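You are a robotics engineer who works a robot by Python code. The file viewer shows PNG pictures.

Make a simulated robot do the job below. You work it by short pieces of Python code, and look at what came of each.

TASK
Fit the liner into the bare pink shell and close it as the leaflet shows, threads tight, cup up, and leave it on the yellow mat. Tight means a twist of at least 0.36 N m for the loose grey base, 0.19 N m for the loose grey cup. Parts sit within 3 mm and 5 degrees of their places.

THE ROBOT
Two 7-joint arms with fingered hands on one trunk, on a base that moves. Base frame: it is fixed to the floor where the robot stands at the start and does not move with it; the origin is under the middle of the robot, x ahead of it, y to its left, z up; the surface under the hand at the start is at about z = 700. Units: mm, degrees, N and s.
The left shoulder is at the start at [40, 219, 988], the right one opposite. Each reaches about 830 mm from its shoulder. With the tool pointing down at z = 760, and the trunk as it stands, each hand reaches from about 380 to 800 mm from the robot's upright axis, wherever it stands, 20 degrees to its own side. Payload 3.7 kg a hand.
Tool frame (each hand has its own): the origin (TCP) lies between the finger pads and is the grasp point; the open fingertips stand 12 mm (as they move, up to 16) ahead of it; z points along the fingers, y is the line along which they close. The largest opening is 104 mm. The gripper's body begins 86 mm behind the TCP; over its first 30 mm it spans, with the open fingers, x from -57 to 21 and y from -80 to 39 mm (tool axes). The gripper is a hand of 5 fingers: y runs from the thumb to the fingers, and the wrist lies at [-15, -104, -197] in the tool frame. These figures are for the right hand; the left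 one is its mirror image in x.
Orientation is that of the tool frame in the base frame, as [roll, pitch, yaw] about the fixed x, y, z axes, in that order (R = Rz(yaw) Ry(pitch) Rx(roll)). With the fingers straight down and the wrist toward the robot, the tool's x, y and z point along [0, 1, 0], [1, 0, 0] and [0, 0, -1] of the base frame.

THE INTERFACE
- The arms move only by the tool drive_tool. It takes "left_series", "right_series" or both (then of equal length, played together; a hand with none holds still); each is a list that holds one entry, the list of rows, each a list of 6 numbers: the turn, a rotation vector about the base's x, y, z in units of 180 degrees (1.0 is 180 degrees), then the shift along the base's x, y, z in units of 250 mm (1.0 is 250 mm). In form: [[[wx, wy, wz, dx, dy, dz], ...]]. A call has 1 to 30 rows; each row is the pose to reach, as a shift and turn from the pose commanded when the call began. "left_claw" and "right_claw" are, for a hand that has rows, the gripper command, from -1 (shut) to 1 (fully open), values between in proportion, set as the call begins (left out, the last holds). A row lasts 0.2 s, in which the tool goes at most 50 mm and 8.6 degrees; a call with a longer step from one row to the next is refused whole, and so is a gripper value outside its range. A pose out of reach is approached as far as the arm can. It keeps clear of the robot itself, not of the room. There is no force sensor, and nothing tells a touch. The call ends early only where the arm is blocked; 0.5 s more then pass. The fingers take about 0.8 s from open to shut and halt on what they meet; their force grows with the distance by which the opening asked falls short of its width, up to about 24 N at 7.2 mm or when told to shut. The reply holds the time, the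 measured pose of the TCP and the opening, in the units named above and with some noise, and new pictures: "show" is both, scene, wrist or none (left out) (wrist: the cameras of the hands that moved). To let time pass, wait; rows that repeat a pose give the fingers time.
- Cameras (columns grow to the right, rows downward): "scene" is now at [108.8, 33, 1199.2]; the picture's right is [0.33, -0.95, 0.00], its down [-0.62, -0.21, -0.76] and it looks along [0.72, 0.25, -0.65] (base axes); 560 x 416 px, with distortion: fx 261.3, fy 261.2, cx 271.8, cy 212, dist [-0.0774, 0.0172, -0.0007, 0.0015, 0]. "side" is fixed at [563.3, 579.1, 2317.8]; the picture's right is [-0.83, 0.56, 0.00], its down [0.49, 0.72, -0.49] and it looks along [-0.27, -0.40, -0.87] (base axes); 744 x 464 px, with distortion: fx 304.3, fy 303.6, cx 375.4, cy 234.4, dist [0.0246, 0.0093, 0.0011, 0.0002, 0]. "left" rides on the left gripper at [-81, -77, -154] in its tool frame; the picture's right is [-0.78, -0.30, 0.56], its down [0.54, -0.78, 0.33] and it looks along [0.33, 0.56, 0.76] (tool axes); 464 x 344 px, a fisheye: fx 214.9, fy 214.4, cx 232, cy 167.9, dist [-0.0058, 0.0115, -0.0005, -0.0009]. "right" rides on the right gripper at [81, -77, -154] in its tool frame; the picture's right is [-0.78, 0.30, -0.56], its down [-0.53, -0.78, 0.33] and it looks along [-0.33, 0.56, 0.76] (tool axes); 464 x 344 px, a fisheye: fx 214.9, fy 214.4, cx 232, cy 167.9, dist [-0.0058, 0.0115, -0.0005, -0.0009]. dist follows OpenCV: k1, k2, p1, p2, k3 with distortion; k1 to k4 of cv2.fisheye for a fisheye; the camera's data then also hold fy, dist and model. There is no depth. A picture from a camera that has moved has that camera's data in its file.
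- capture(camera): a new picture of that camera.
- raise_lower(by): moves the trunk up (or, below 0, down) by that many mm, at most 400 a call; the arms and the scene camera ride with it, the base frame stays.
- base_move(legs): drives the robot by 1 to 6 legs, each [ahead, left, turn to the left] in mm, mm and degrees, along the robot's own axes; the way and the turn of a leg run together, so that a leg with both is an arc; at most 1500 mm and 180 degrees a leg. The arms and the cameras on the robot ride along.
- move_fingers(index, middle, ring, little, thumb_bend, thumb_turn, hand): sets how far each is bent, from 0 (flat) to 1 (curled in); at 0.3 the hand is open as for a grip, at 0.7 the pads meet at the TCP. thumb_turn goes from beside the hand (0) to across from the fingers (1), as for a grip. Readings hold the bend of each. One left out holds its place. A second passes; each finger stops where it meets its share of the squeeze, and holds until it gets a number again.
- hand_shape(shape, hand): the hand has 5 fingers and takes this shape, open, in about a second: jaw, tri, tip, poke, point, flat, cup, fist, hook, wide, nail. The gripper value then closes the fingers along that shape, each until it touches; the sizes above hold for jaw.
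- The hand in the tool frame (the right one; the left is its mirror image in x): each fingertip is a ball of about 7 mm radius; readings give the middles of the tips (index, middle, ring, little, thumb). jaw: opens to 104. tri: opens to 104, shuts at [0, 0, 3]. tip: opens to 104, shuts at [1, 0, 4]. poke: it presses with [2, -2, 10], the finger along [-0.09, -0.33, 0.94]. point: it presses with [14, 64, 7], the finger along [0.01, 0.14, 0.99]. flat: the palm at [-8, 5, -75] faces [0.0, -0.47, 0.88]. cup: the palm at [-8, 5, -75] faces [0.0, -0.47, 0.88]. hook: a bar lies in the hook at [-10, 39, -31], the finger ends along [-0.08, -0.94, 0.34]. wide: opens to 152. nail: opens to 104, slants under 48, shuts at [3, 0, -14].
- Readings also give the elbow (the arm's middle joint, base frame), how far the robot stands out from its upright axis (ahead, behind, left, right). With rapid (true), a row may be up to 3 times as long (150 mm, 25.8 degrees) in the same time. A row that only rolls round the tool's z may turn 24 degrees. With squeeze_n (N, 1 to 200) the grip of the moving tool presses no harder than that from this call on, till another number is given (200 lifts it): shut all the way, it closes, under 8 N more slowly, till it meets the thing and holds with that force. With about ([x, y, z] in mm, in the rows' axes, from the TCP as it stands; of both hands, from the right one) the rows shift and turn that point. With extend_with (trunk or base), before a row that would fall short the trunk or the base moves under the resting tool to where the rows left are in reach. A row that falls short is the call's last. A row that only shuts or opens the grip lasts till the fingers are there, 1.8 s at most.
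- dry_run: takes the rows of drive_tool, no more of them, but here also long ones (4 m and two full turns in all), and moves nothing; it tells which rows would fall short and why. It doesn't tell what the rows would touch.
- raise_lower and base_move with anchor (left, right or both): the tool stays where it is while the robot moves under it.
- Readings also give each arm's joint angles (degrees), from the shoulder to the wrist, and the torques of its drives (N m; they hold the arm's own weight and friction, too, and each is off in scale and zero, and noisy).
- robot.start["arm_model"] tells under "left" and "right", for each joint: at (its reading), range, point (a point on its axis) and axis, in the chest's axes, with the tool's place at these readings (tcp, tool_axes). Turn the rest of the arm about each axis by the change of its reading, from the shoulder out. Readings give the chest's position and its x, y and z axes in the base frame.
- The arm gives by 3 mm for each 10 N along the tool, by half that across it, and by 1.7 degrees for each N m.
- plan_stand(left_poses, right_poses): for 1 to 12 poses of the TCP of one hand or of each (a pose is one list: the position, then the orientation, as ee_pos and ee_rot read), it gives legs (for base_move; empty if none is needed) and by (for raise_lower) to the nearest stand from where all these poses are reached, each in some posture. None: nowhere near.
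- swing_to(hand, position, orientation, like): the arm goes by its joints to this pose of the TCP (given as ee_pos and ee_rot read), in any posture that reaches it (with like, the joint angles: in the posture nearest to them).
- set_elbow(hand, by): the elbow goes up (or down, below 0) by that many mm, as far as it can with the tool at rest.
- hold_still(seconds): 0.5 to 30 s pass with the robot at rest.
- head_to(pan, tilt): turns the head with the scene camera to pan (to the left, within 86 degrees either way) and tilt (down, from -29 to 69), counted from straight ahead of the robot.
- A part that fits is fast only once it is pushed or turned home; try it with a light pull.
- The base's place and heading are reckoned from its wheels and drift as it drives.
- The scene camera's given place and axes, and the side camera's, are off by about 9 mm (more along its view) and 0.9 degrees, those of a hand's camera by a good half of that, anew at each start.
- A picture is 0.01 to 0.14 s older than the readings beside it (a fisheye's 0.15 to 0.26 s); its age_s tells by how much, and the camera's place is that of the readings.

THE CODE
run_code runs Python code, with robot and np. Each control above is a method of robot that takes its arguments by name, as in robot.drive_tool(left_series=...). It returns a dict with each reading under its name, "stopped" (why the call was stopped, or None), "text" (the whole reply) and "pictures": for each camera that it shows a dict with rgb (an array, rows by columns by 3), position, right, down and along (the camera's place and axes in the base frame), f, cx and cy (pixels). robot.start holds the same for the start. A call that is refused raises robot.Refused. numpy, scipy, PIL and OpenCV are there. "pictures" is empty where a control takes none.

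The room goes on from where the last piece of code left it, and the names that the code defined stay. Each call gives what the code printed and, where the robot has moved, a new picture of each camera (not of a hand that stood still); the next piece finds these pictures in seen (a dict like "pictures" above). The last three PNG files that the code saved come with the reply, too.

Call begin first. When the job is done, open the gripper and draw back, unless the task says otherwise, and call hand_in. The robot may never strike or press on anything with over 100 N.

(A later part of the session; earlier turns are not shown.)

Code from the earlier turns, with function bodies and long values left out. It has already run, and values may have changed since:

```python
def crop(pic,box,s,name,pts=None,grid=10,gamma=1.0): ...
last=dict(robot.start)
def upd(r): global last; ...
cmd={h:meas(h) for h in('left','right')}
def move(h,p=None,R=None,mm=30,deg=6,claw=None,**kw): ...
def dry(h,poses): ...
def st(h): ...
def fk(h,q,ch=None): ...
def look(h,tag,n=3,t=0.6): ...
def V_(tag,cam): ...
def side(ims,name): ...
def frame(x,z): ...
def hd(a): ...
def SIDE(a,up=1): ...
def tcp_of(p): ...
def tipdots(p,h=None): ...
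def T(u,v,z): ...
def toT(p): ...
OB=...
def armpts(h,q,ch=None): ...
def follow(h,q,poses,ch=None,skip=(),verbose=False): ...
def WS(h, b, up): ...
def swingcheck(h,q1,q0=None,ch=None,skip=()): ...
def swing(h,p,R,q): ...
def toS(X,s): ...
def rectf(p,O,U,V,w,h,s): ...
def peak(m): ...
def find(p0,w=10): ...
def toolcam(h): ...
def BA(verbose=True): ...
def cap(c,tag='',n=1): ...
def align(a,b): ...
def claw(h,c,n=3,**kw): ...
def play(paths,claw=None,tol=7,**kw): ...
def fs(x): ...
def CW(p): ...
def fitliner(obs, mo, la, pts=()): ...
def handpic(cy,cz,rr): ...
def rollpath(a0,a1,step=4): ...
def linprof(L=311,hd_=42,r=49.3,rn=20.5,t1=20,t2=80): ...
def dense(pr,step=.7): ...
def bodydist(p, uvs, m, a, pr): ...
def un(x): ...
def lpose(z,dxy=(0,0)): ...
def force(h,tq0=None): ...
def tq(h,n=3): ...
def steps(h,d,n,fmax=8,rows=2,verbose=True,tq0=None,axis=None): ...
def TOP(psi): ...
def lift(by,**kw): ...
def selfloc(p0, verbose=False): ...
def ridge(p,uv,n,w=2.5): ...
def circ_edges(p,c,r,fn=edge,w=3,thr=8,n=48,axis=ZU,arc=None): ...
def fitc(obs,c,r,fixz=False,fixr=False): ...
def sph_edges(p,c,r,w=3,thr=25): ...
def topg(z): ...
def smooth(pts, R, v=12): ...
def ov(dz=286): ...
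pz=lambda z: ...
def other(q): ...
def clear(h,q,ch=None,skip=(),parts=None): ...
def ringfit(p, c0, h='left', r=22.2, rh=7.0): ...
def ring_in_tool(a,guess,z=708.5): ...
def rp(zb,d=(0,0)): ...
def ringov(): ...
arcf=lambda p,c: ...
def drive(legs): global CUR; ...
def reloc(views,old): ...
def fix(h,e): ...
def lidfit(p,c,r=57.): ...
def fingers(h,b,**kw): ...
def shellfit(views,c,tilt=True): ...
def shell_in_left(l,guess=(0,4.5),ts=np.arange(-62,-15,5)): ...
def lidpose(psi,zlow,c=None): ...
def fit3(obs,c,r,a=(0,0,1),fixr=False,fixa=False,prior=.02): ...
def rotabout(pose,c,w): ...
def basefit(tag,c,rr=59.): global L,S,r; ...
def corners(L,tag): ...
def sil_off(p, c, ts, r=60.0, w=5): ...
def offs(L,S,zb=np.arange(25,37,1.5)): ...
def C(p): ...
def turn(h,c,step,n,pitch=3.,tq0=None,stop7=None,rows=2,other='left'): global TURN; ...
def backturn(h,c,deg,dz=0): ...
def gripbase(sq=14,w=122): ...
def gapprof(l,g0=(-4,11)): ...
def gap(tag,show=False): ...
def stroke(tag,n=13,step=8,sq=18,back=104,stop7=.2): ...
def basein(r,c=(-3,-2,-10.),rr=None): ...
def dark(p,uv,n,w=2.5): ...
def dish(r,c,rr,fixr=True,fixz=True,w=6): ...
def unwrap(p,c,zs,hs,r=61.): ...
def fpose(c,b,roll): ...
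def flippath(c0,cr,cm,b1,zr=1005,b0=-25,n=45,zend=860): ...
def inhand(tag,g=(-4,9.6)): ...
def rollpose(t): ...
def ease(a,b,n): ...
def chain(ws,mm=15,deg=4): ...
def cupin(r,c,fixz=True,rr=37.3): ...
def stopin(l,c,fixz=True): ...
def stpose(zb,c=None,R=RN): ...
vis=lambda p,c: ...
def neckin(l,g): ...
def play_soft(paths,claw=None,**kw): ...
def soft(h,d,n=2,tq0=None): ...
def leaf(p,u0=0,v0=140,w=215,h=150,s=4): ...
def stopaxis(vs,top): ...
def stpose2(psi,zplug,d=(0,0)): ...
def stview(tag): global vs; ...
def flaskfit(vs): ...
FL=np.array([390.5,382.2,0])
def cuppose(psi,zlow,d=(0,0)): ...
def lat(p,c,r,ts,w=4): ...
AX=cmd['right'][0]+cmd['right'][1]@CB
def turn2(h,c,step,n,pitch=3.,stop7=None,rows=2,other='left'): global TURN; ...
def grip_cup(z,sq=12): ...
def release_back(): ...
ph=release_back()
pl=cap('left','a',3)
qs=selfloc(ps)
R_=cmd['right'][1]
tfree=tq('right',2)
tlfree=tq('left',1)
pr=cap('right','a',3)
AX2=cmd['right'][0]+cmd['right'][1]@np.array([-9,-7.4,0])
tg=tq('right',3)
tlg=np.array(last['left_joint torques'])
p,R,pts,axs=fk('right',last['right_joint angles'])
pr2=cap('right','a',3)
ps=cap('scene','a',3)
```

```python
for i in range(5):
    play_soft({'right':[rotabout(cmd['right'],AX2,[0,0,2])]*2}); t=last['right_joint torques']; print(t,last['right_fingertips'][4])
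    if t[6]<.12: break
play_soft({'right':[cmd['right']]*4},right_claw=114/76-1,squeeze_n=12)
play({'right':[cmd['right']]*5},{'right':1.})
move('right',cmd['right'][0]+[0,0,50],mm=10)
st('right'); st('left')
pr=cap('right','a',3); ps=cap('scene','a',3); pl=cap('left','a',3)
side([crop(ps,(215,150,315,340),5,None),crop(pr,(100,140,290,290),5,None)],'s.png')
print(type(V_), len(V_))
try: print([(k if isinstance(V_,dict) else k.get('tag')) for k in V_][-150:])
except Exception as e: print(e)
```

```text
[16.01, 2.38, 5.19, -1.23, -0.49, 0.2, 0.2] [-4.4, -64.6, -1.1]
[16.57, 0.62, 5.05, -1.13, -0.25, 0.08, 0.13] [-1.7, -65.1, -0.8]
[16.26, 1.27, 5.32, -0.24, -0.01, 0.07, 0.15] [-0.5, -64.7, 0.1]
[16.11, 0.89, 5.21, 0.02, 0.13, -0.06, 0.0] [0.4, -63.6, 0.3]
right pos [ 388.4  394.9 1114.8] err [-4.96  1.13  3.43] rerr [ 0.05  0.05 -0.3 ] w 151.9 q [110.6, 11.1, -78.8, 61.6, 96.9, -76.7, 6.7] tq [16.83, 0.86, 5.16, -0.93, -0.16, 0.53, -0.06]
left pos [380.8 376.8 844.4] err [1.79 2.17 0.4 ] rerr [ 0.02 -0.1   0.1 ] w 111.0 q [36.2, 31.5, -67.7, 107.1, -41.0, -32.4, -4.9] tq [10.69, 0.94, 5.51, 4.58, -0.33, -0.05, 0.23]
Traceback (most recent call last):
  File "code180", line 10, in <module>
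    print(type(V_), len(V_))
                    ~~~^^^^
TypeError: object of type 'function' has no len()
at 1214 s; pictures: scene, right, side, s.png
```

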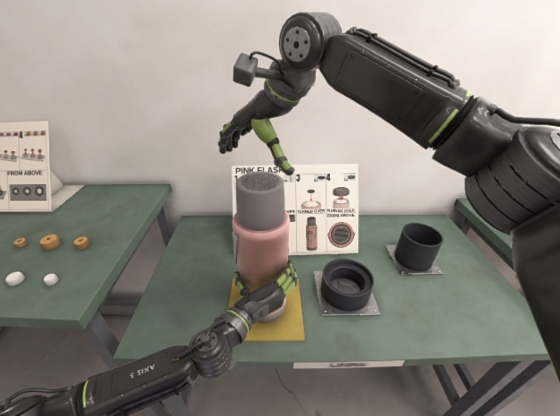

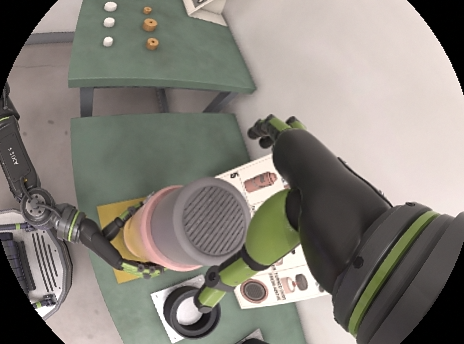

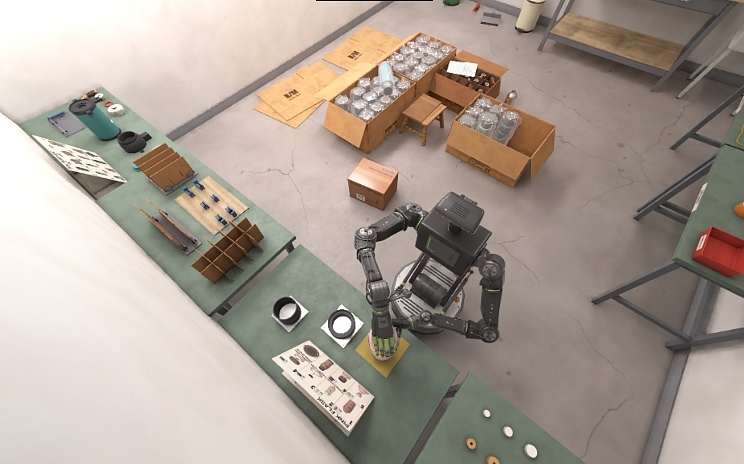

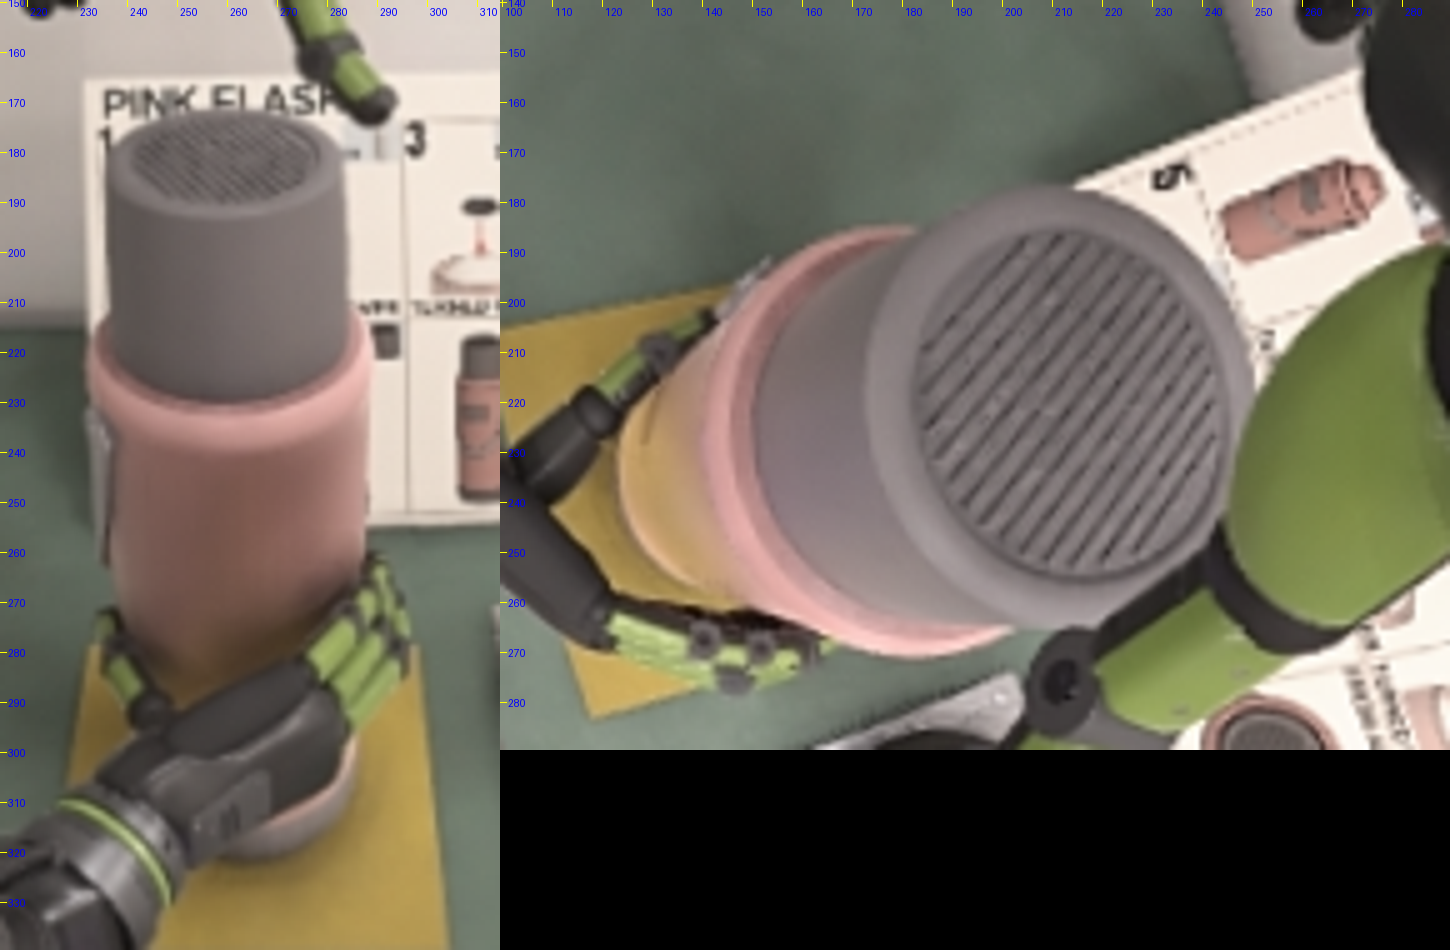

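```python
print(toT(FL),toT(cmd['right'][0]),OB)
tf=toT(FL)
ws=[cmd['right'],(cmd['right'][0]+[0,0,15],cmd['right'][1]),(T(tf[0]-10,tf[1]-130,1135),TOP(40)),(T(tf[0]-30,tf[1]-330,1120),TOP(25))]
q=np.array(last['right_joint angles'])
print(follow('right',q,chain(ws))[:3]); print(dry('right',chain(ws,50,10))[:300])
```

```text
[485.18 251.33   0.  ] [ 491.3   261.56 1111.37] {'shell': (array([501.96, 173.12,   0.  ]), 62, 763), 'lholder': (array([700.45, -33.05,   0.  ]), 60, 815), 'flask': (array([387.9, 381.4,   0. ]), 75, 1063)}
(array([112.4 ,  56.04, -77.55,  81.84,  96.29, -85.25,   4.2 ]), np.float64(29.745016727944545), (61, 'fing', 'flask'))
every row is in reach
right fingertips at the last pose, as now bent (base frame): [[511.0, 117.0, 1136.0], [523.0, 106.0, 1135.0], [534.0, 94.0, 1139.0], [543.0, 76.0, 1160.0], [393.0, 3.0, 1137.0]]
at 1214 s; pictures: scene, side
```

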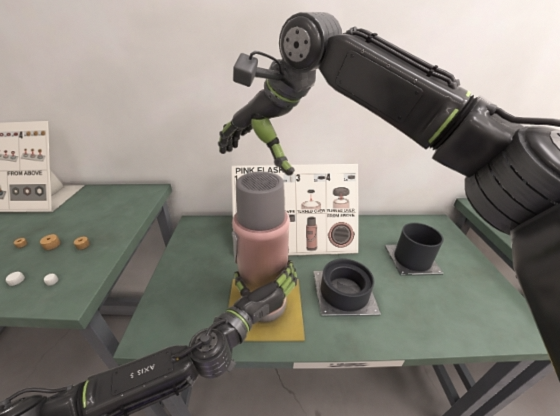

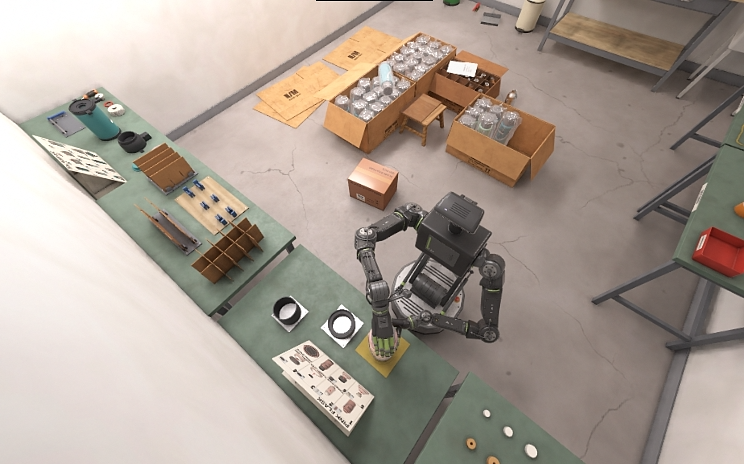

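```python
OB['flask']=(np.array([FL[0]+1,FL[1]+1,0]),75,1086)
ok=play({'right':chain(ws,14,3)}); st('right')
if ok:
    claw('left',116/76-1,4,squeeze_n=8); claw('left',134/76-1,4); claw('left',1.,4)
    st('left')
    l=look('left','f0',3); ps=cap('scene','f0',3)
    side([crop(ps,(205,150,325,350),4.5,None),crop(l,(100,40,440,344),3,None,grid=50)],'s.png')
```

```text
right pos [ 453.8   57.9 1122. ] err [-4.49  0.05  2.  ] rerr [ 0.07  0.07 -0.1 ] w 151.9 q [112.7, 56.3, -77.6, 82.3, 96.5, -85.4, 4.6] tq [13.03, -3.6, 5.57, -0.78, -0.17, 0.52, -0.03]
left w 114.7 tips [[-5.7, 62.1, 1.4], [10.3, 62.1, 1.6], [27.4, 60.6, -1.2], [43.0, 61.1, -22.8], [-0.4, -66.2, -2.3]] bend [0.3, 0.28, 0.29, 0.27, 0.11, 0.97]
left w 134.4 tips [[-6.0, 73.3, -7.2], [10.7, 73.4, -6.6], [28.6, 73.9, -9.4], [43.0, 68.2, -28.7], [0.2, -75.1, -7.3]] bend [0.22, 0.22, 0.2, 0.14, 0.0, 1.0]
left w 151.7 tips [[-6.6, 82.2, -14.7], [11.3, 82.6, -13.1], [28.3, 83.6, -16.9], [44.1, 74.9, -34.9], [0.1, -84.5, -15.1]] bend [0.14, 0.16, 0.13, 0.02, 0.0, 1.0]
left pos [382.  376.4 844.2] err [2.99 1.77 0.2 ] rerr [-0.16 -0.12 -0.1 ] w 151.7 q [36.1, 31.4, -67.5, 107.1, -41.2, -32.2, -4.6] tq [10.59, 0.52, 5.64, 4.95, -0.54, 0.11, 0.14]
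left pos [382.  376.3 844.1] err [2.99 1.67 0.1 ] rerr [-0.16 -0.12 -0.1 ] w 151.7 q [36.1, 31.4, -67.5, 107.1, -41.2, -32.2, -4.6] tq [10.59, 0.63, 5.62, 4.92, -0.55, 0.11, 0.15]
at 1226 s; pictures: scene, right, left, side, s.png
```

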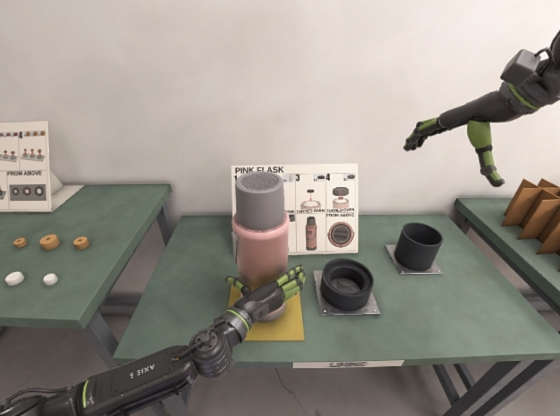

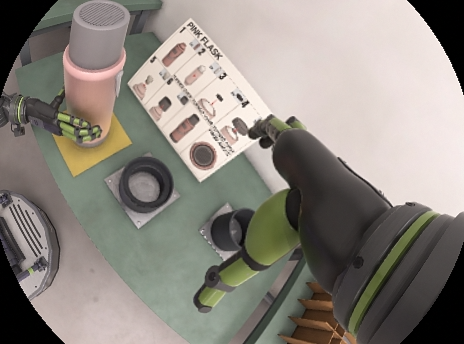

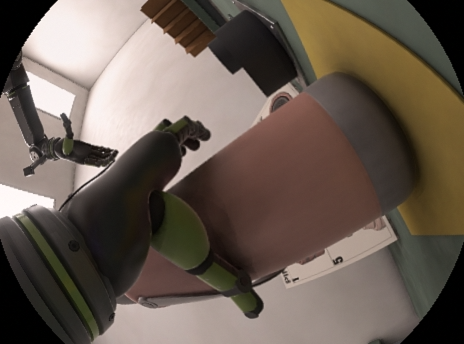

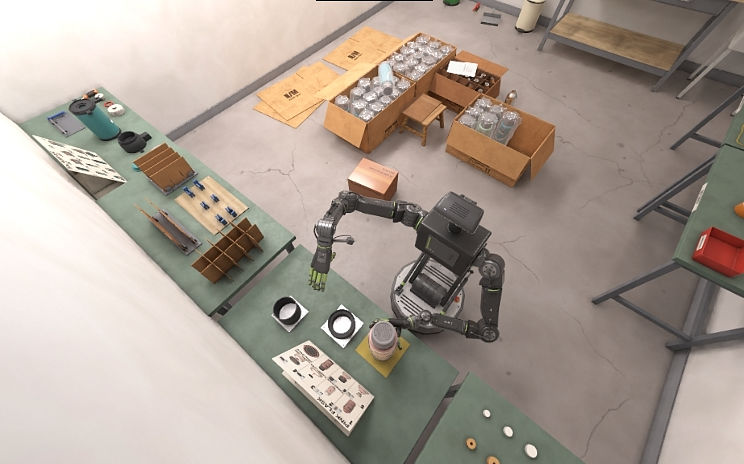

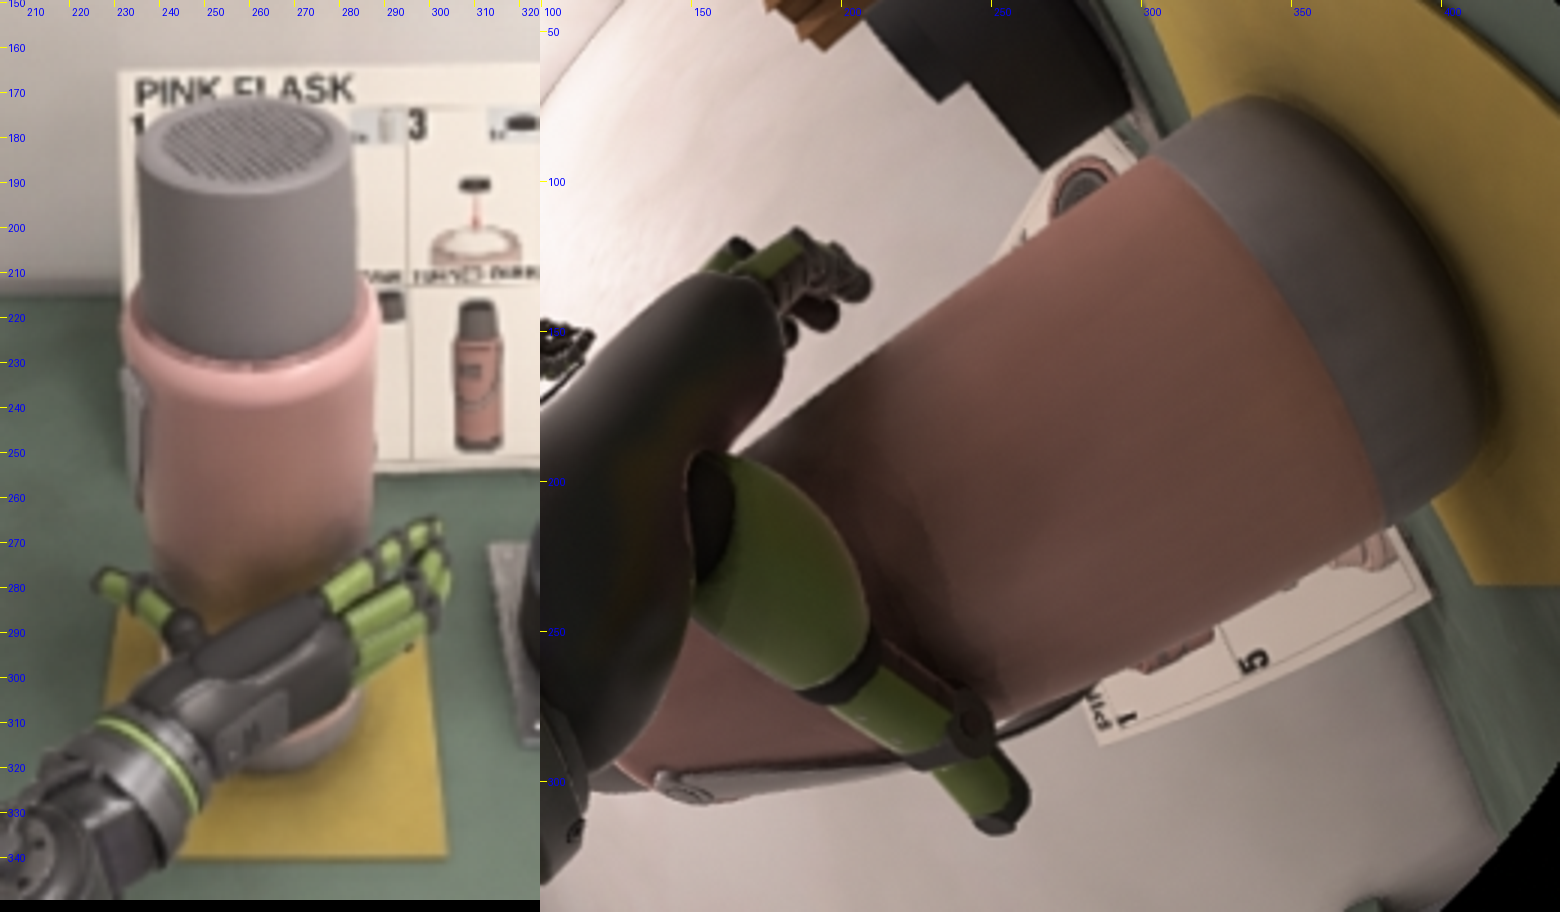

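```python
ok=move('left',cmd['left'][0]+cmd['left'][1]@np.array([0,0,-100.]),mm=8); st('left')
q=np.array(last['left_joint angles'])
for z in (1040,1090):
  for back in (70,100):
    for b in (-33,-50):
        g=fpose(FL+[0,0,z],b,180); tgt=(g[0]+g[1]@np.array([0,0,-back]),g[1])
        mid=(tgt[0]+g[1]@np.array([0,0,back-100.]),g[1])
        print(z,back,b,follow('left',q,chain([cmd['left'],mid,tgt]))[:3])
print(dry('left',chain([cmd['left'],(cmd['left'][0]+[0,0,245],cmd['left'][1])],50,10))[:400])
```

```text
left pos [287.6 341.5 844.2] err [1.95 2.71 0.2 ] rerr [-0.07 -0.08  0.1 ] w 151.7 q [26.1, 34.6, -71.5, 123.0, -47.5, -43.3, -9.4] tq [7.5, 0.28, 4.35, 5.54, -0.83, 0.19, 0.15]
1040 70 -33 (array([ 55.53,  31.91, -62.09, 136.24,  -2.15, -63.52, -28.6 ]), np.float64(2.4998852571314956), (31, 'fing', 'flask'))
1040 70 -50 (array([ 67.  ,  53.14, -70.87, 133.69,   7.79, -28.81, -19.77]), np.float64(4.039516398952031), (31, 'fing', 'flask'))
1040 100 -33 (array([ 54.39,  30.57, -63.38, 141.5 ,  -4.44, -69.52, -28.84]), np.float64(2.4998852571314956), (55, 'fing', 'flask'))
1040 100 -50 (array([ 64.89,  56.16, -69.72, 139.83,   6.22, -31.64, -18.52]), np.float64(4.039516398952031), (55, 'fing', 'flask'))
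1090 70 -33 (array([ 62.92,  29.62, -57.45, 136.41,   8.  , -68.99, -31.21]), np.float64(2.0642660372539865), (31, 'fing', 'flask'))
1090 70 -50 (array([ 75.62,  52.83, -68.86, 133.86,  21.59, -31.79, -24.64]), np.float64(2.7517916741316526), (31, 'fing', 'flask'))
1090 100 -33 (array([ 62.81,  27.99, -58.38, 141.69,   6.38, -75.55, -30.42]), np.float64(2.0642660372539865), (55, 'fing', 'flask'))
1090 100 -50 (array([ 74.41,  55.77, -67.34, 140.01,  20.63, -34.74, -22.64]), np.float64(2.7517916741316526), (55, 'fing', 'flask'))
every row is in reach
left fingertips at the last pose, as now bent (base frame): [[303.0, 260.0, 1083.0], [305.0, 260.0, 1100.0], [301.0, 258.0, 1117.0], [282.0, 259.0, 1134.0], [243.0, 415.0, 1089.0]]
at 1229 s; pictures: scene, left, side
```

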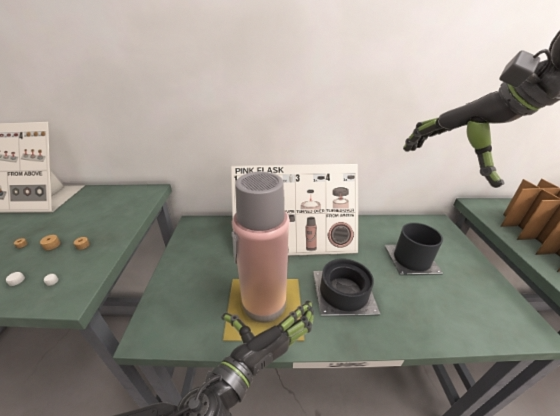

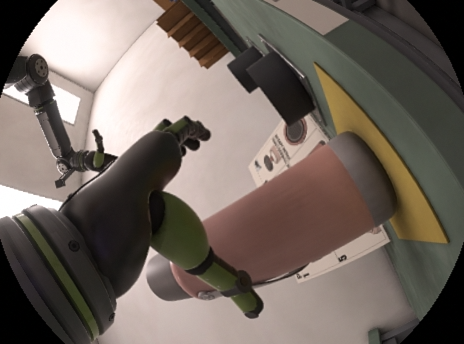

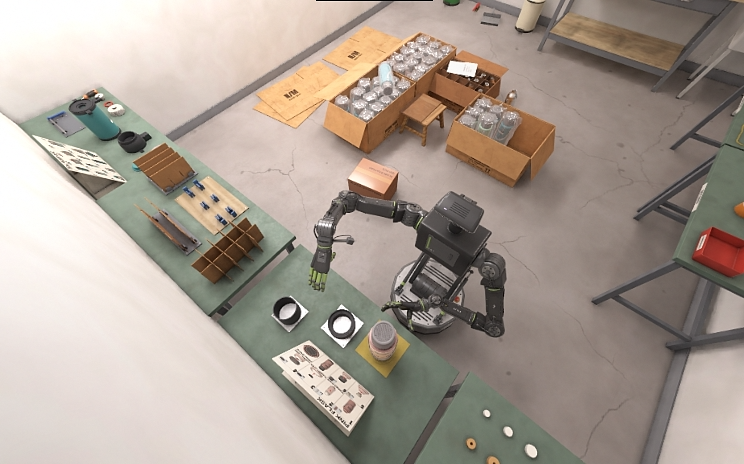

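```python
g=fpose(FL+[0,0,1090],-50,180); tgt=(g[0]+g[1]@np.array([0,0,-95]),g[1])
w_=[cmd['left'],tgt]
print(follow('left',np.array(last['left_joint angles']),chain(w_))[:3]); d=dry('left',chain(w_,50,10)); print(d[:100])
if d.startswith('every'):
    ok=play({'left':chain(w_,12,2)})
    l=look('left','f1',5); print(l['position'])
    im=crop(l,(180,60,440,320),5,None,grid=50); im.save('l.png')
```

```text
(array([ 74.78,  55.32, -67.79, 138.99,  20.66, -34.21, -22.79]), np.float64(3.546365785272087), (51, 'fing', 'flask'))
every row is in reach
left fingertips at the last pose, as now bent (base frame): [[280.0, 292.0, 10
left pos [ 287.5  375.2 1090.6] err [0.5  3.75 0.6 ] rerr [-0.3 -0.   0.1] w 151.7 q [74.6, 55.2, -67.2, 138.3, 21.6, -33.9, -23.5] tq [9.56, 0.7, 6.21, 0.09, -0.54, 0.5, 0.14]
[ 128.6  440.  1009.5]
at 1234 s; pictures: scene, left, side, l.png
```

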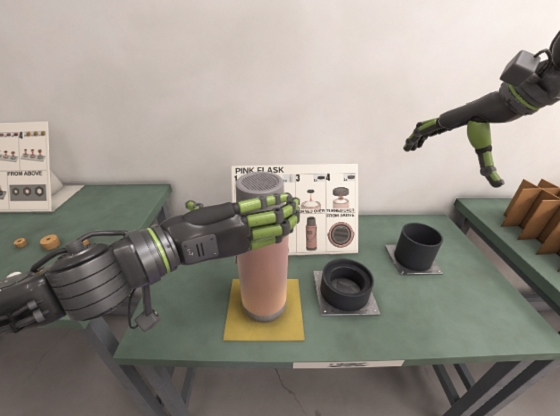

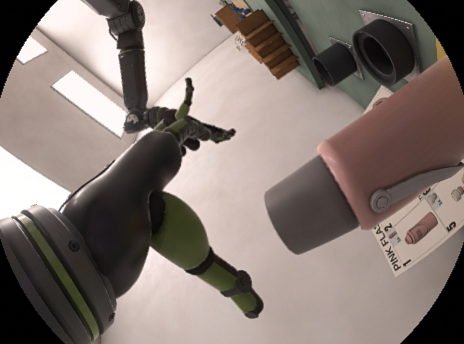

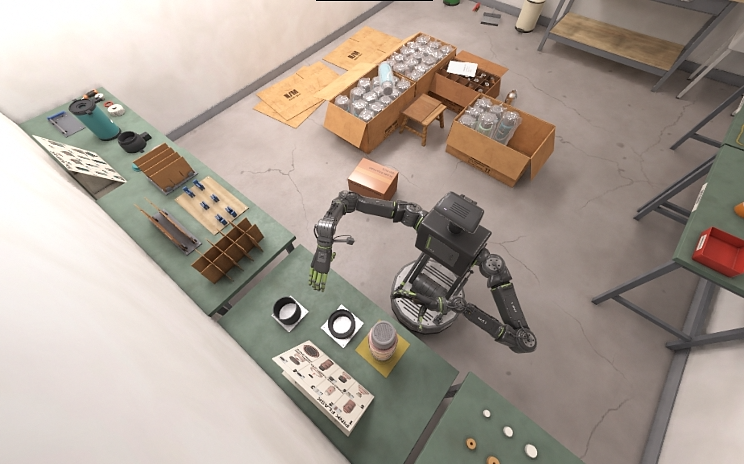

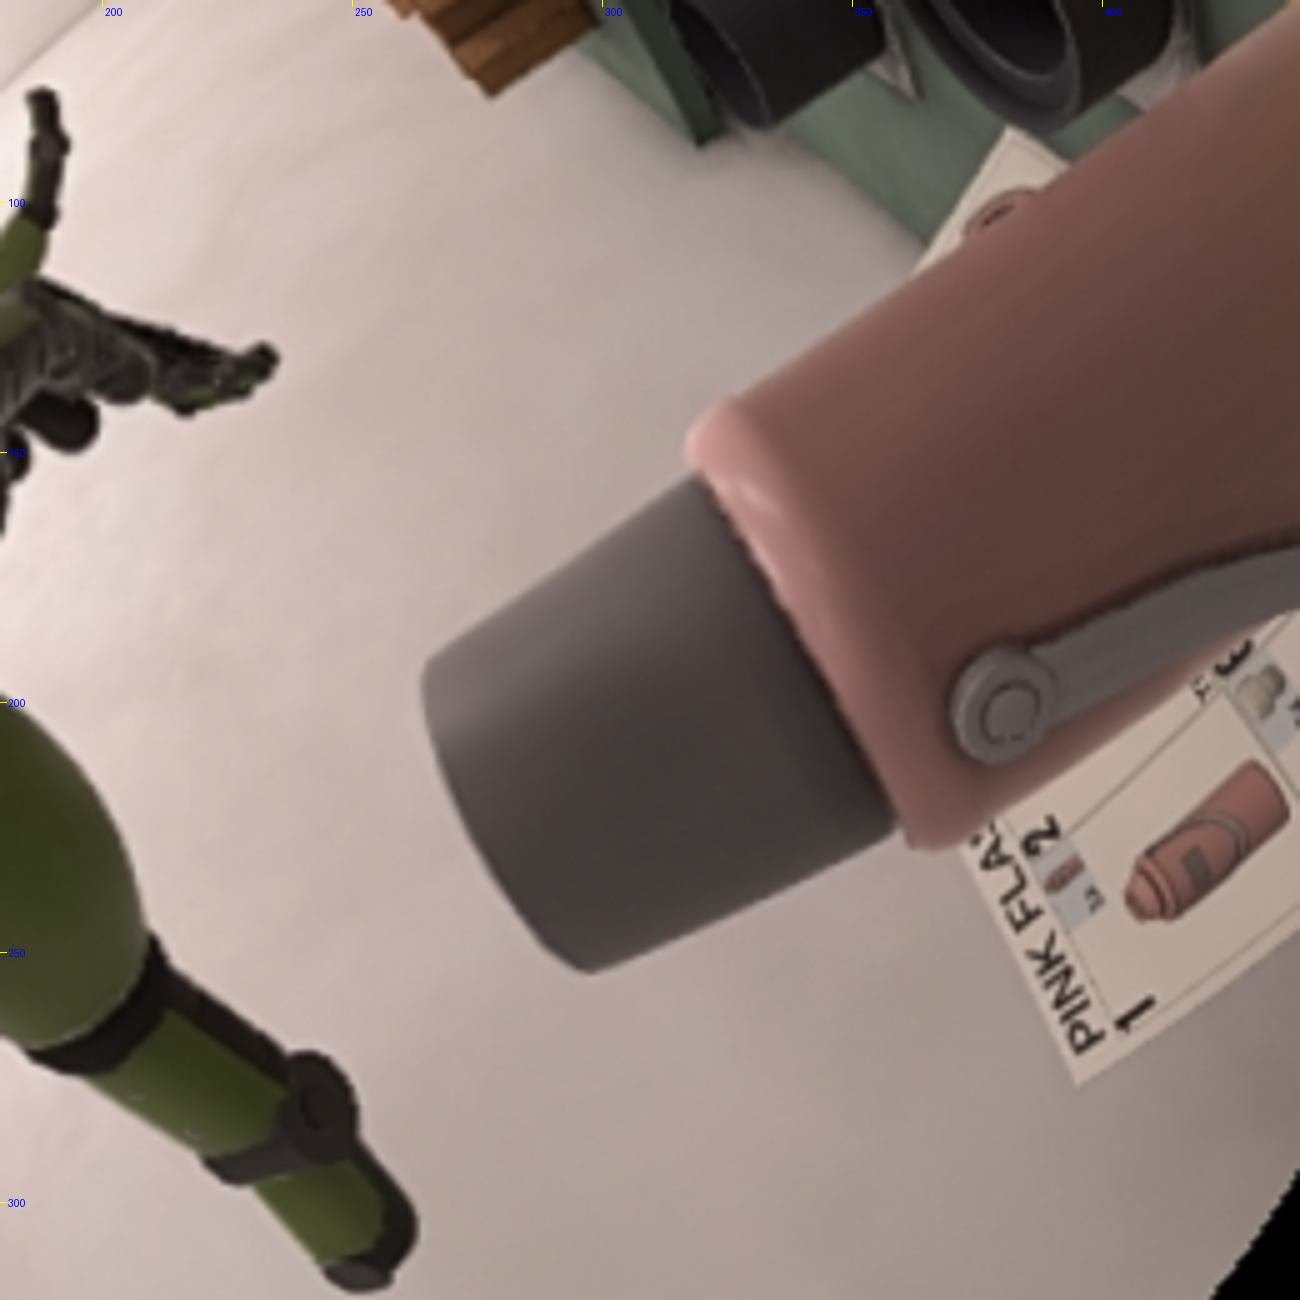

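```python
print(toT(cmd['left'][0]))
tl=toT(cmd['left'][0])
w_=[cmd['left'],(T(tl[0]-5,tl[1]+20,1100),cmd['left'][1]),(T(tl[0]-15,tl[1]+110,1150),cmd['left'][1]),(T(tl[0]-10,tl[1]+200,1150),fpose([0,0,0],-35,180)[1])]
print(follow('left',np.array(last['left_joint angles']),chain(w_))[:3]); d=dry('left',chain(w_,50,10)); print(d[:200])
```

```text
[ 383.06  271.31 1090.  ]
(array([ 98.91,  92.97, -77.82, 138.72,  63.1 , -18.66, -48.75]), np.float64(3.6741904406350443), (53, 'fing', 'flask'))
every row is in reach
left fingertips at the last pose, as now bent (base frame): [[233.0, 480.0, 1144.0], [235.0, 480.0, 1161.0], [232.0, 479.0, 1178.0], [212.0, 481.0, 1195.0], [179.0, 637.0, 1150.0
at 1234 s; pictures: scene, side
```

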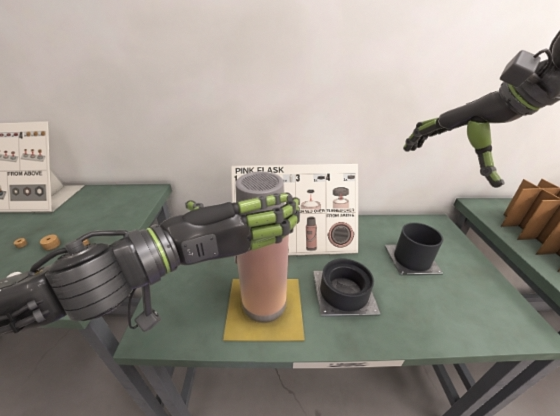

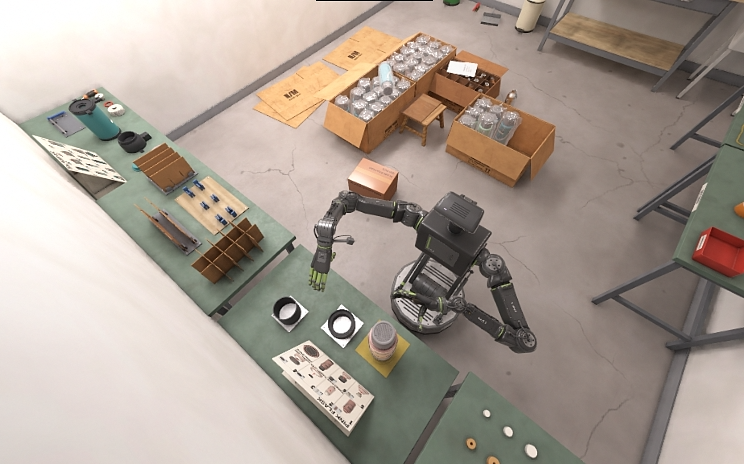

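```python
ok=play({'left':chain(w_,12,2)}); st('left')
upd(robot.hold_still(seconds=3))
ps=cap('scene','z',4); pd=cap('side','z',4); pr=cap('right','z',4); qs=selfloc(ps)
np.set_printoptions(precision=1,suppress=True)
print(lat(qs,FL,48,np.arange(1020,1075,10))); print(lat(qs,FL,60,np.arange(770,990,25)))
side([crop(ps,(200,150,460,360),4,None,grid=50),crop(pd,(330,290,430,395),8,None,grid=50)],'s.png')
crop(pr,(20,0,280,260),4,'w.png',grid=50)
```

```text
left pos [ 219.8  562.7 1150.7] err [0.84 2.91 0.7 ] rerr [-0.12 -0.16 -0.1 ] w 151.7 q [97.1, 92.0, -76.0, 137.9, 62.8, -18.7, -48.5] tq [5.36, -1.73, 5.96, -1.46, -0.23, 0.84, 0.18]
[[1020.    46.7  -51.6   -2.5   49.1]
 [1030.    46.2  -50.9   -2.3   48.6]
 [1040.    45.7  -50.3   -2.3   48. ]
 [1050.    45.   -50.5   -2.7   47.7]
 [1060.    44.4  -50.2   -2.9   47.3]
 [1070.    44.   -49.6   -2.8   46.8]]
[[770.   57.5 -62.3  -2.4  59.9]
 [795.   57.  -62.3  -2.6  59.6]
 [820.   56.8 -62.   -2.6  59.4]
 [845.   57.8 -61.8  -2.   59.8]
 [870.   57.2 -61.8  -2.3  59.5]
 [895.   57.  -64.   -3.5  60.5]
 [920.   57.6 -66.8  -4.6  62.2]
 [945.   57.  -66.2  -4.6  61.6]
 [970.   56.  -64.6  -4.3  60.3]]
at 1242 s; pictures: scene, left, side, s.png, w.png
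```

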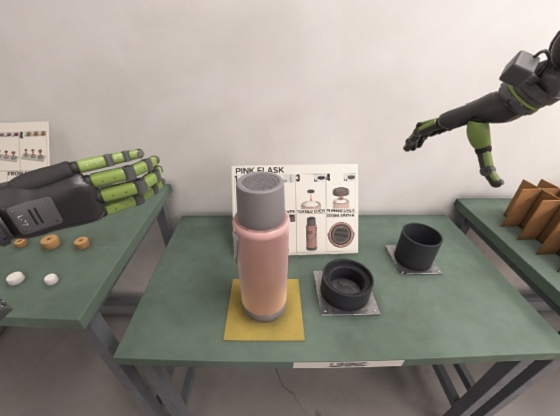

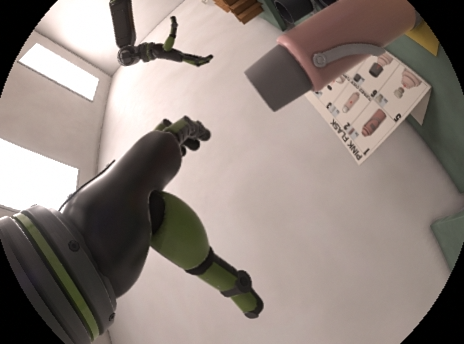

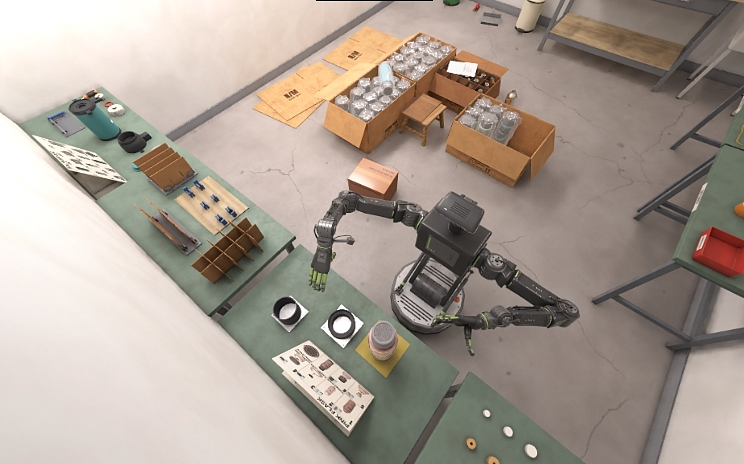

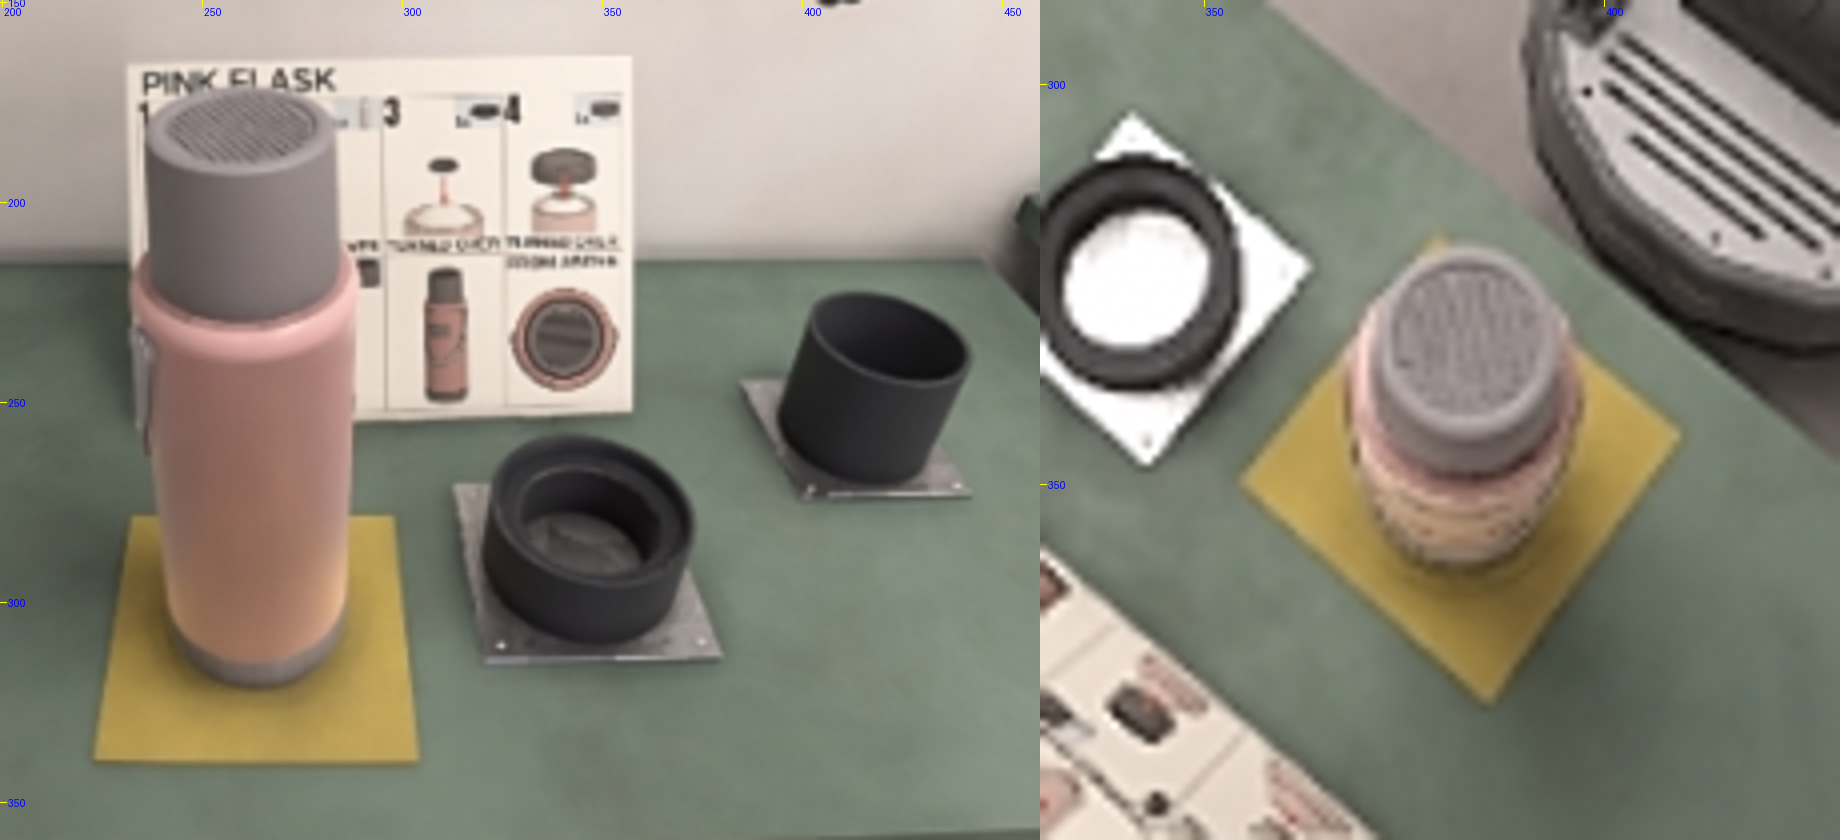

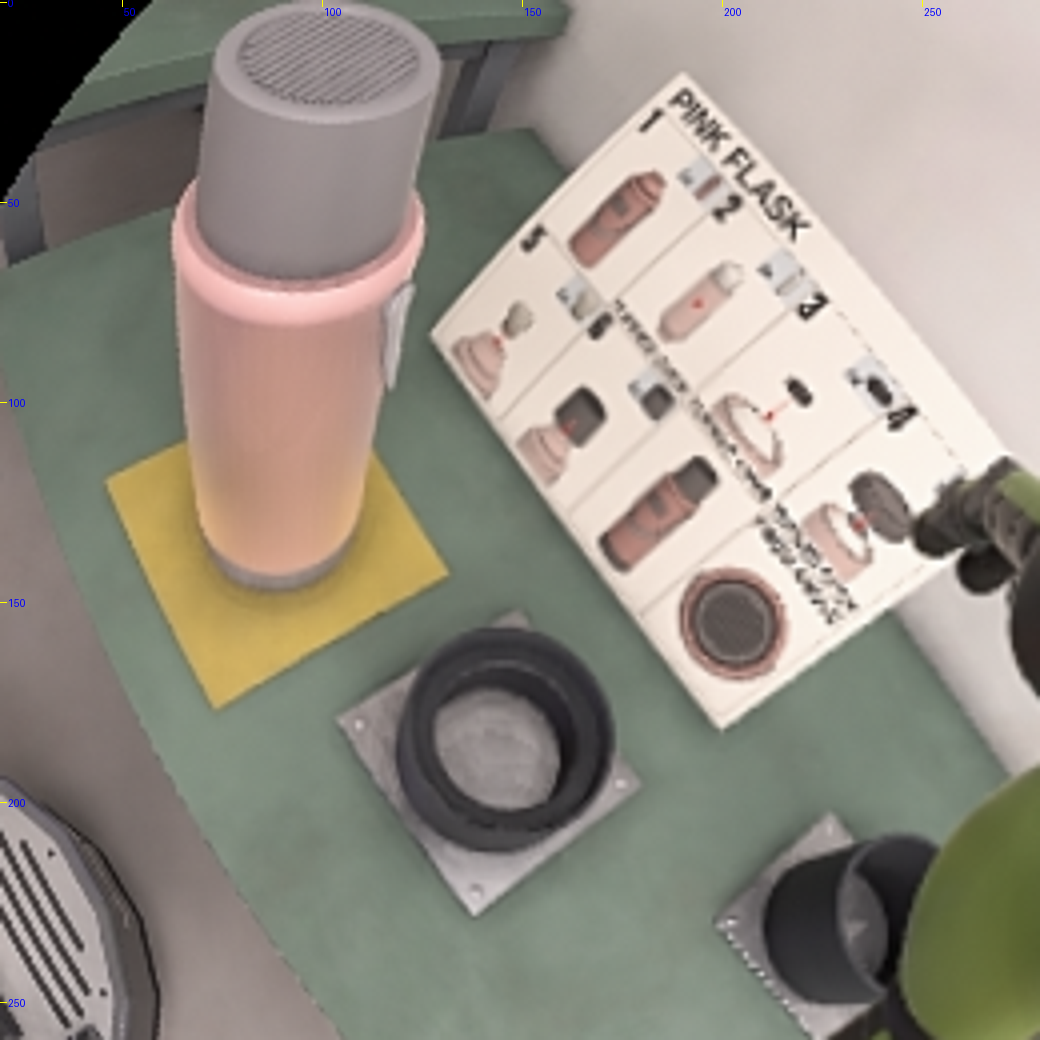

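Request:
hand_in()

```text
Handed in.
```

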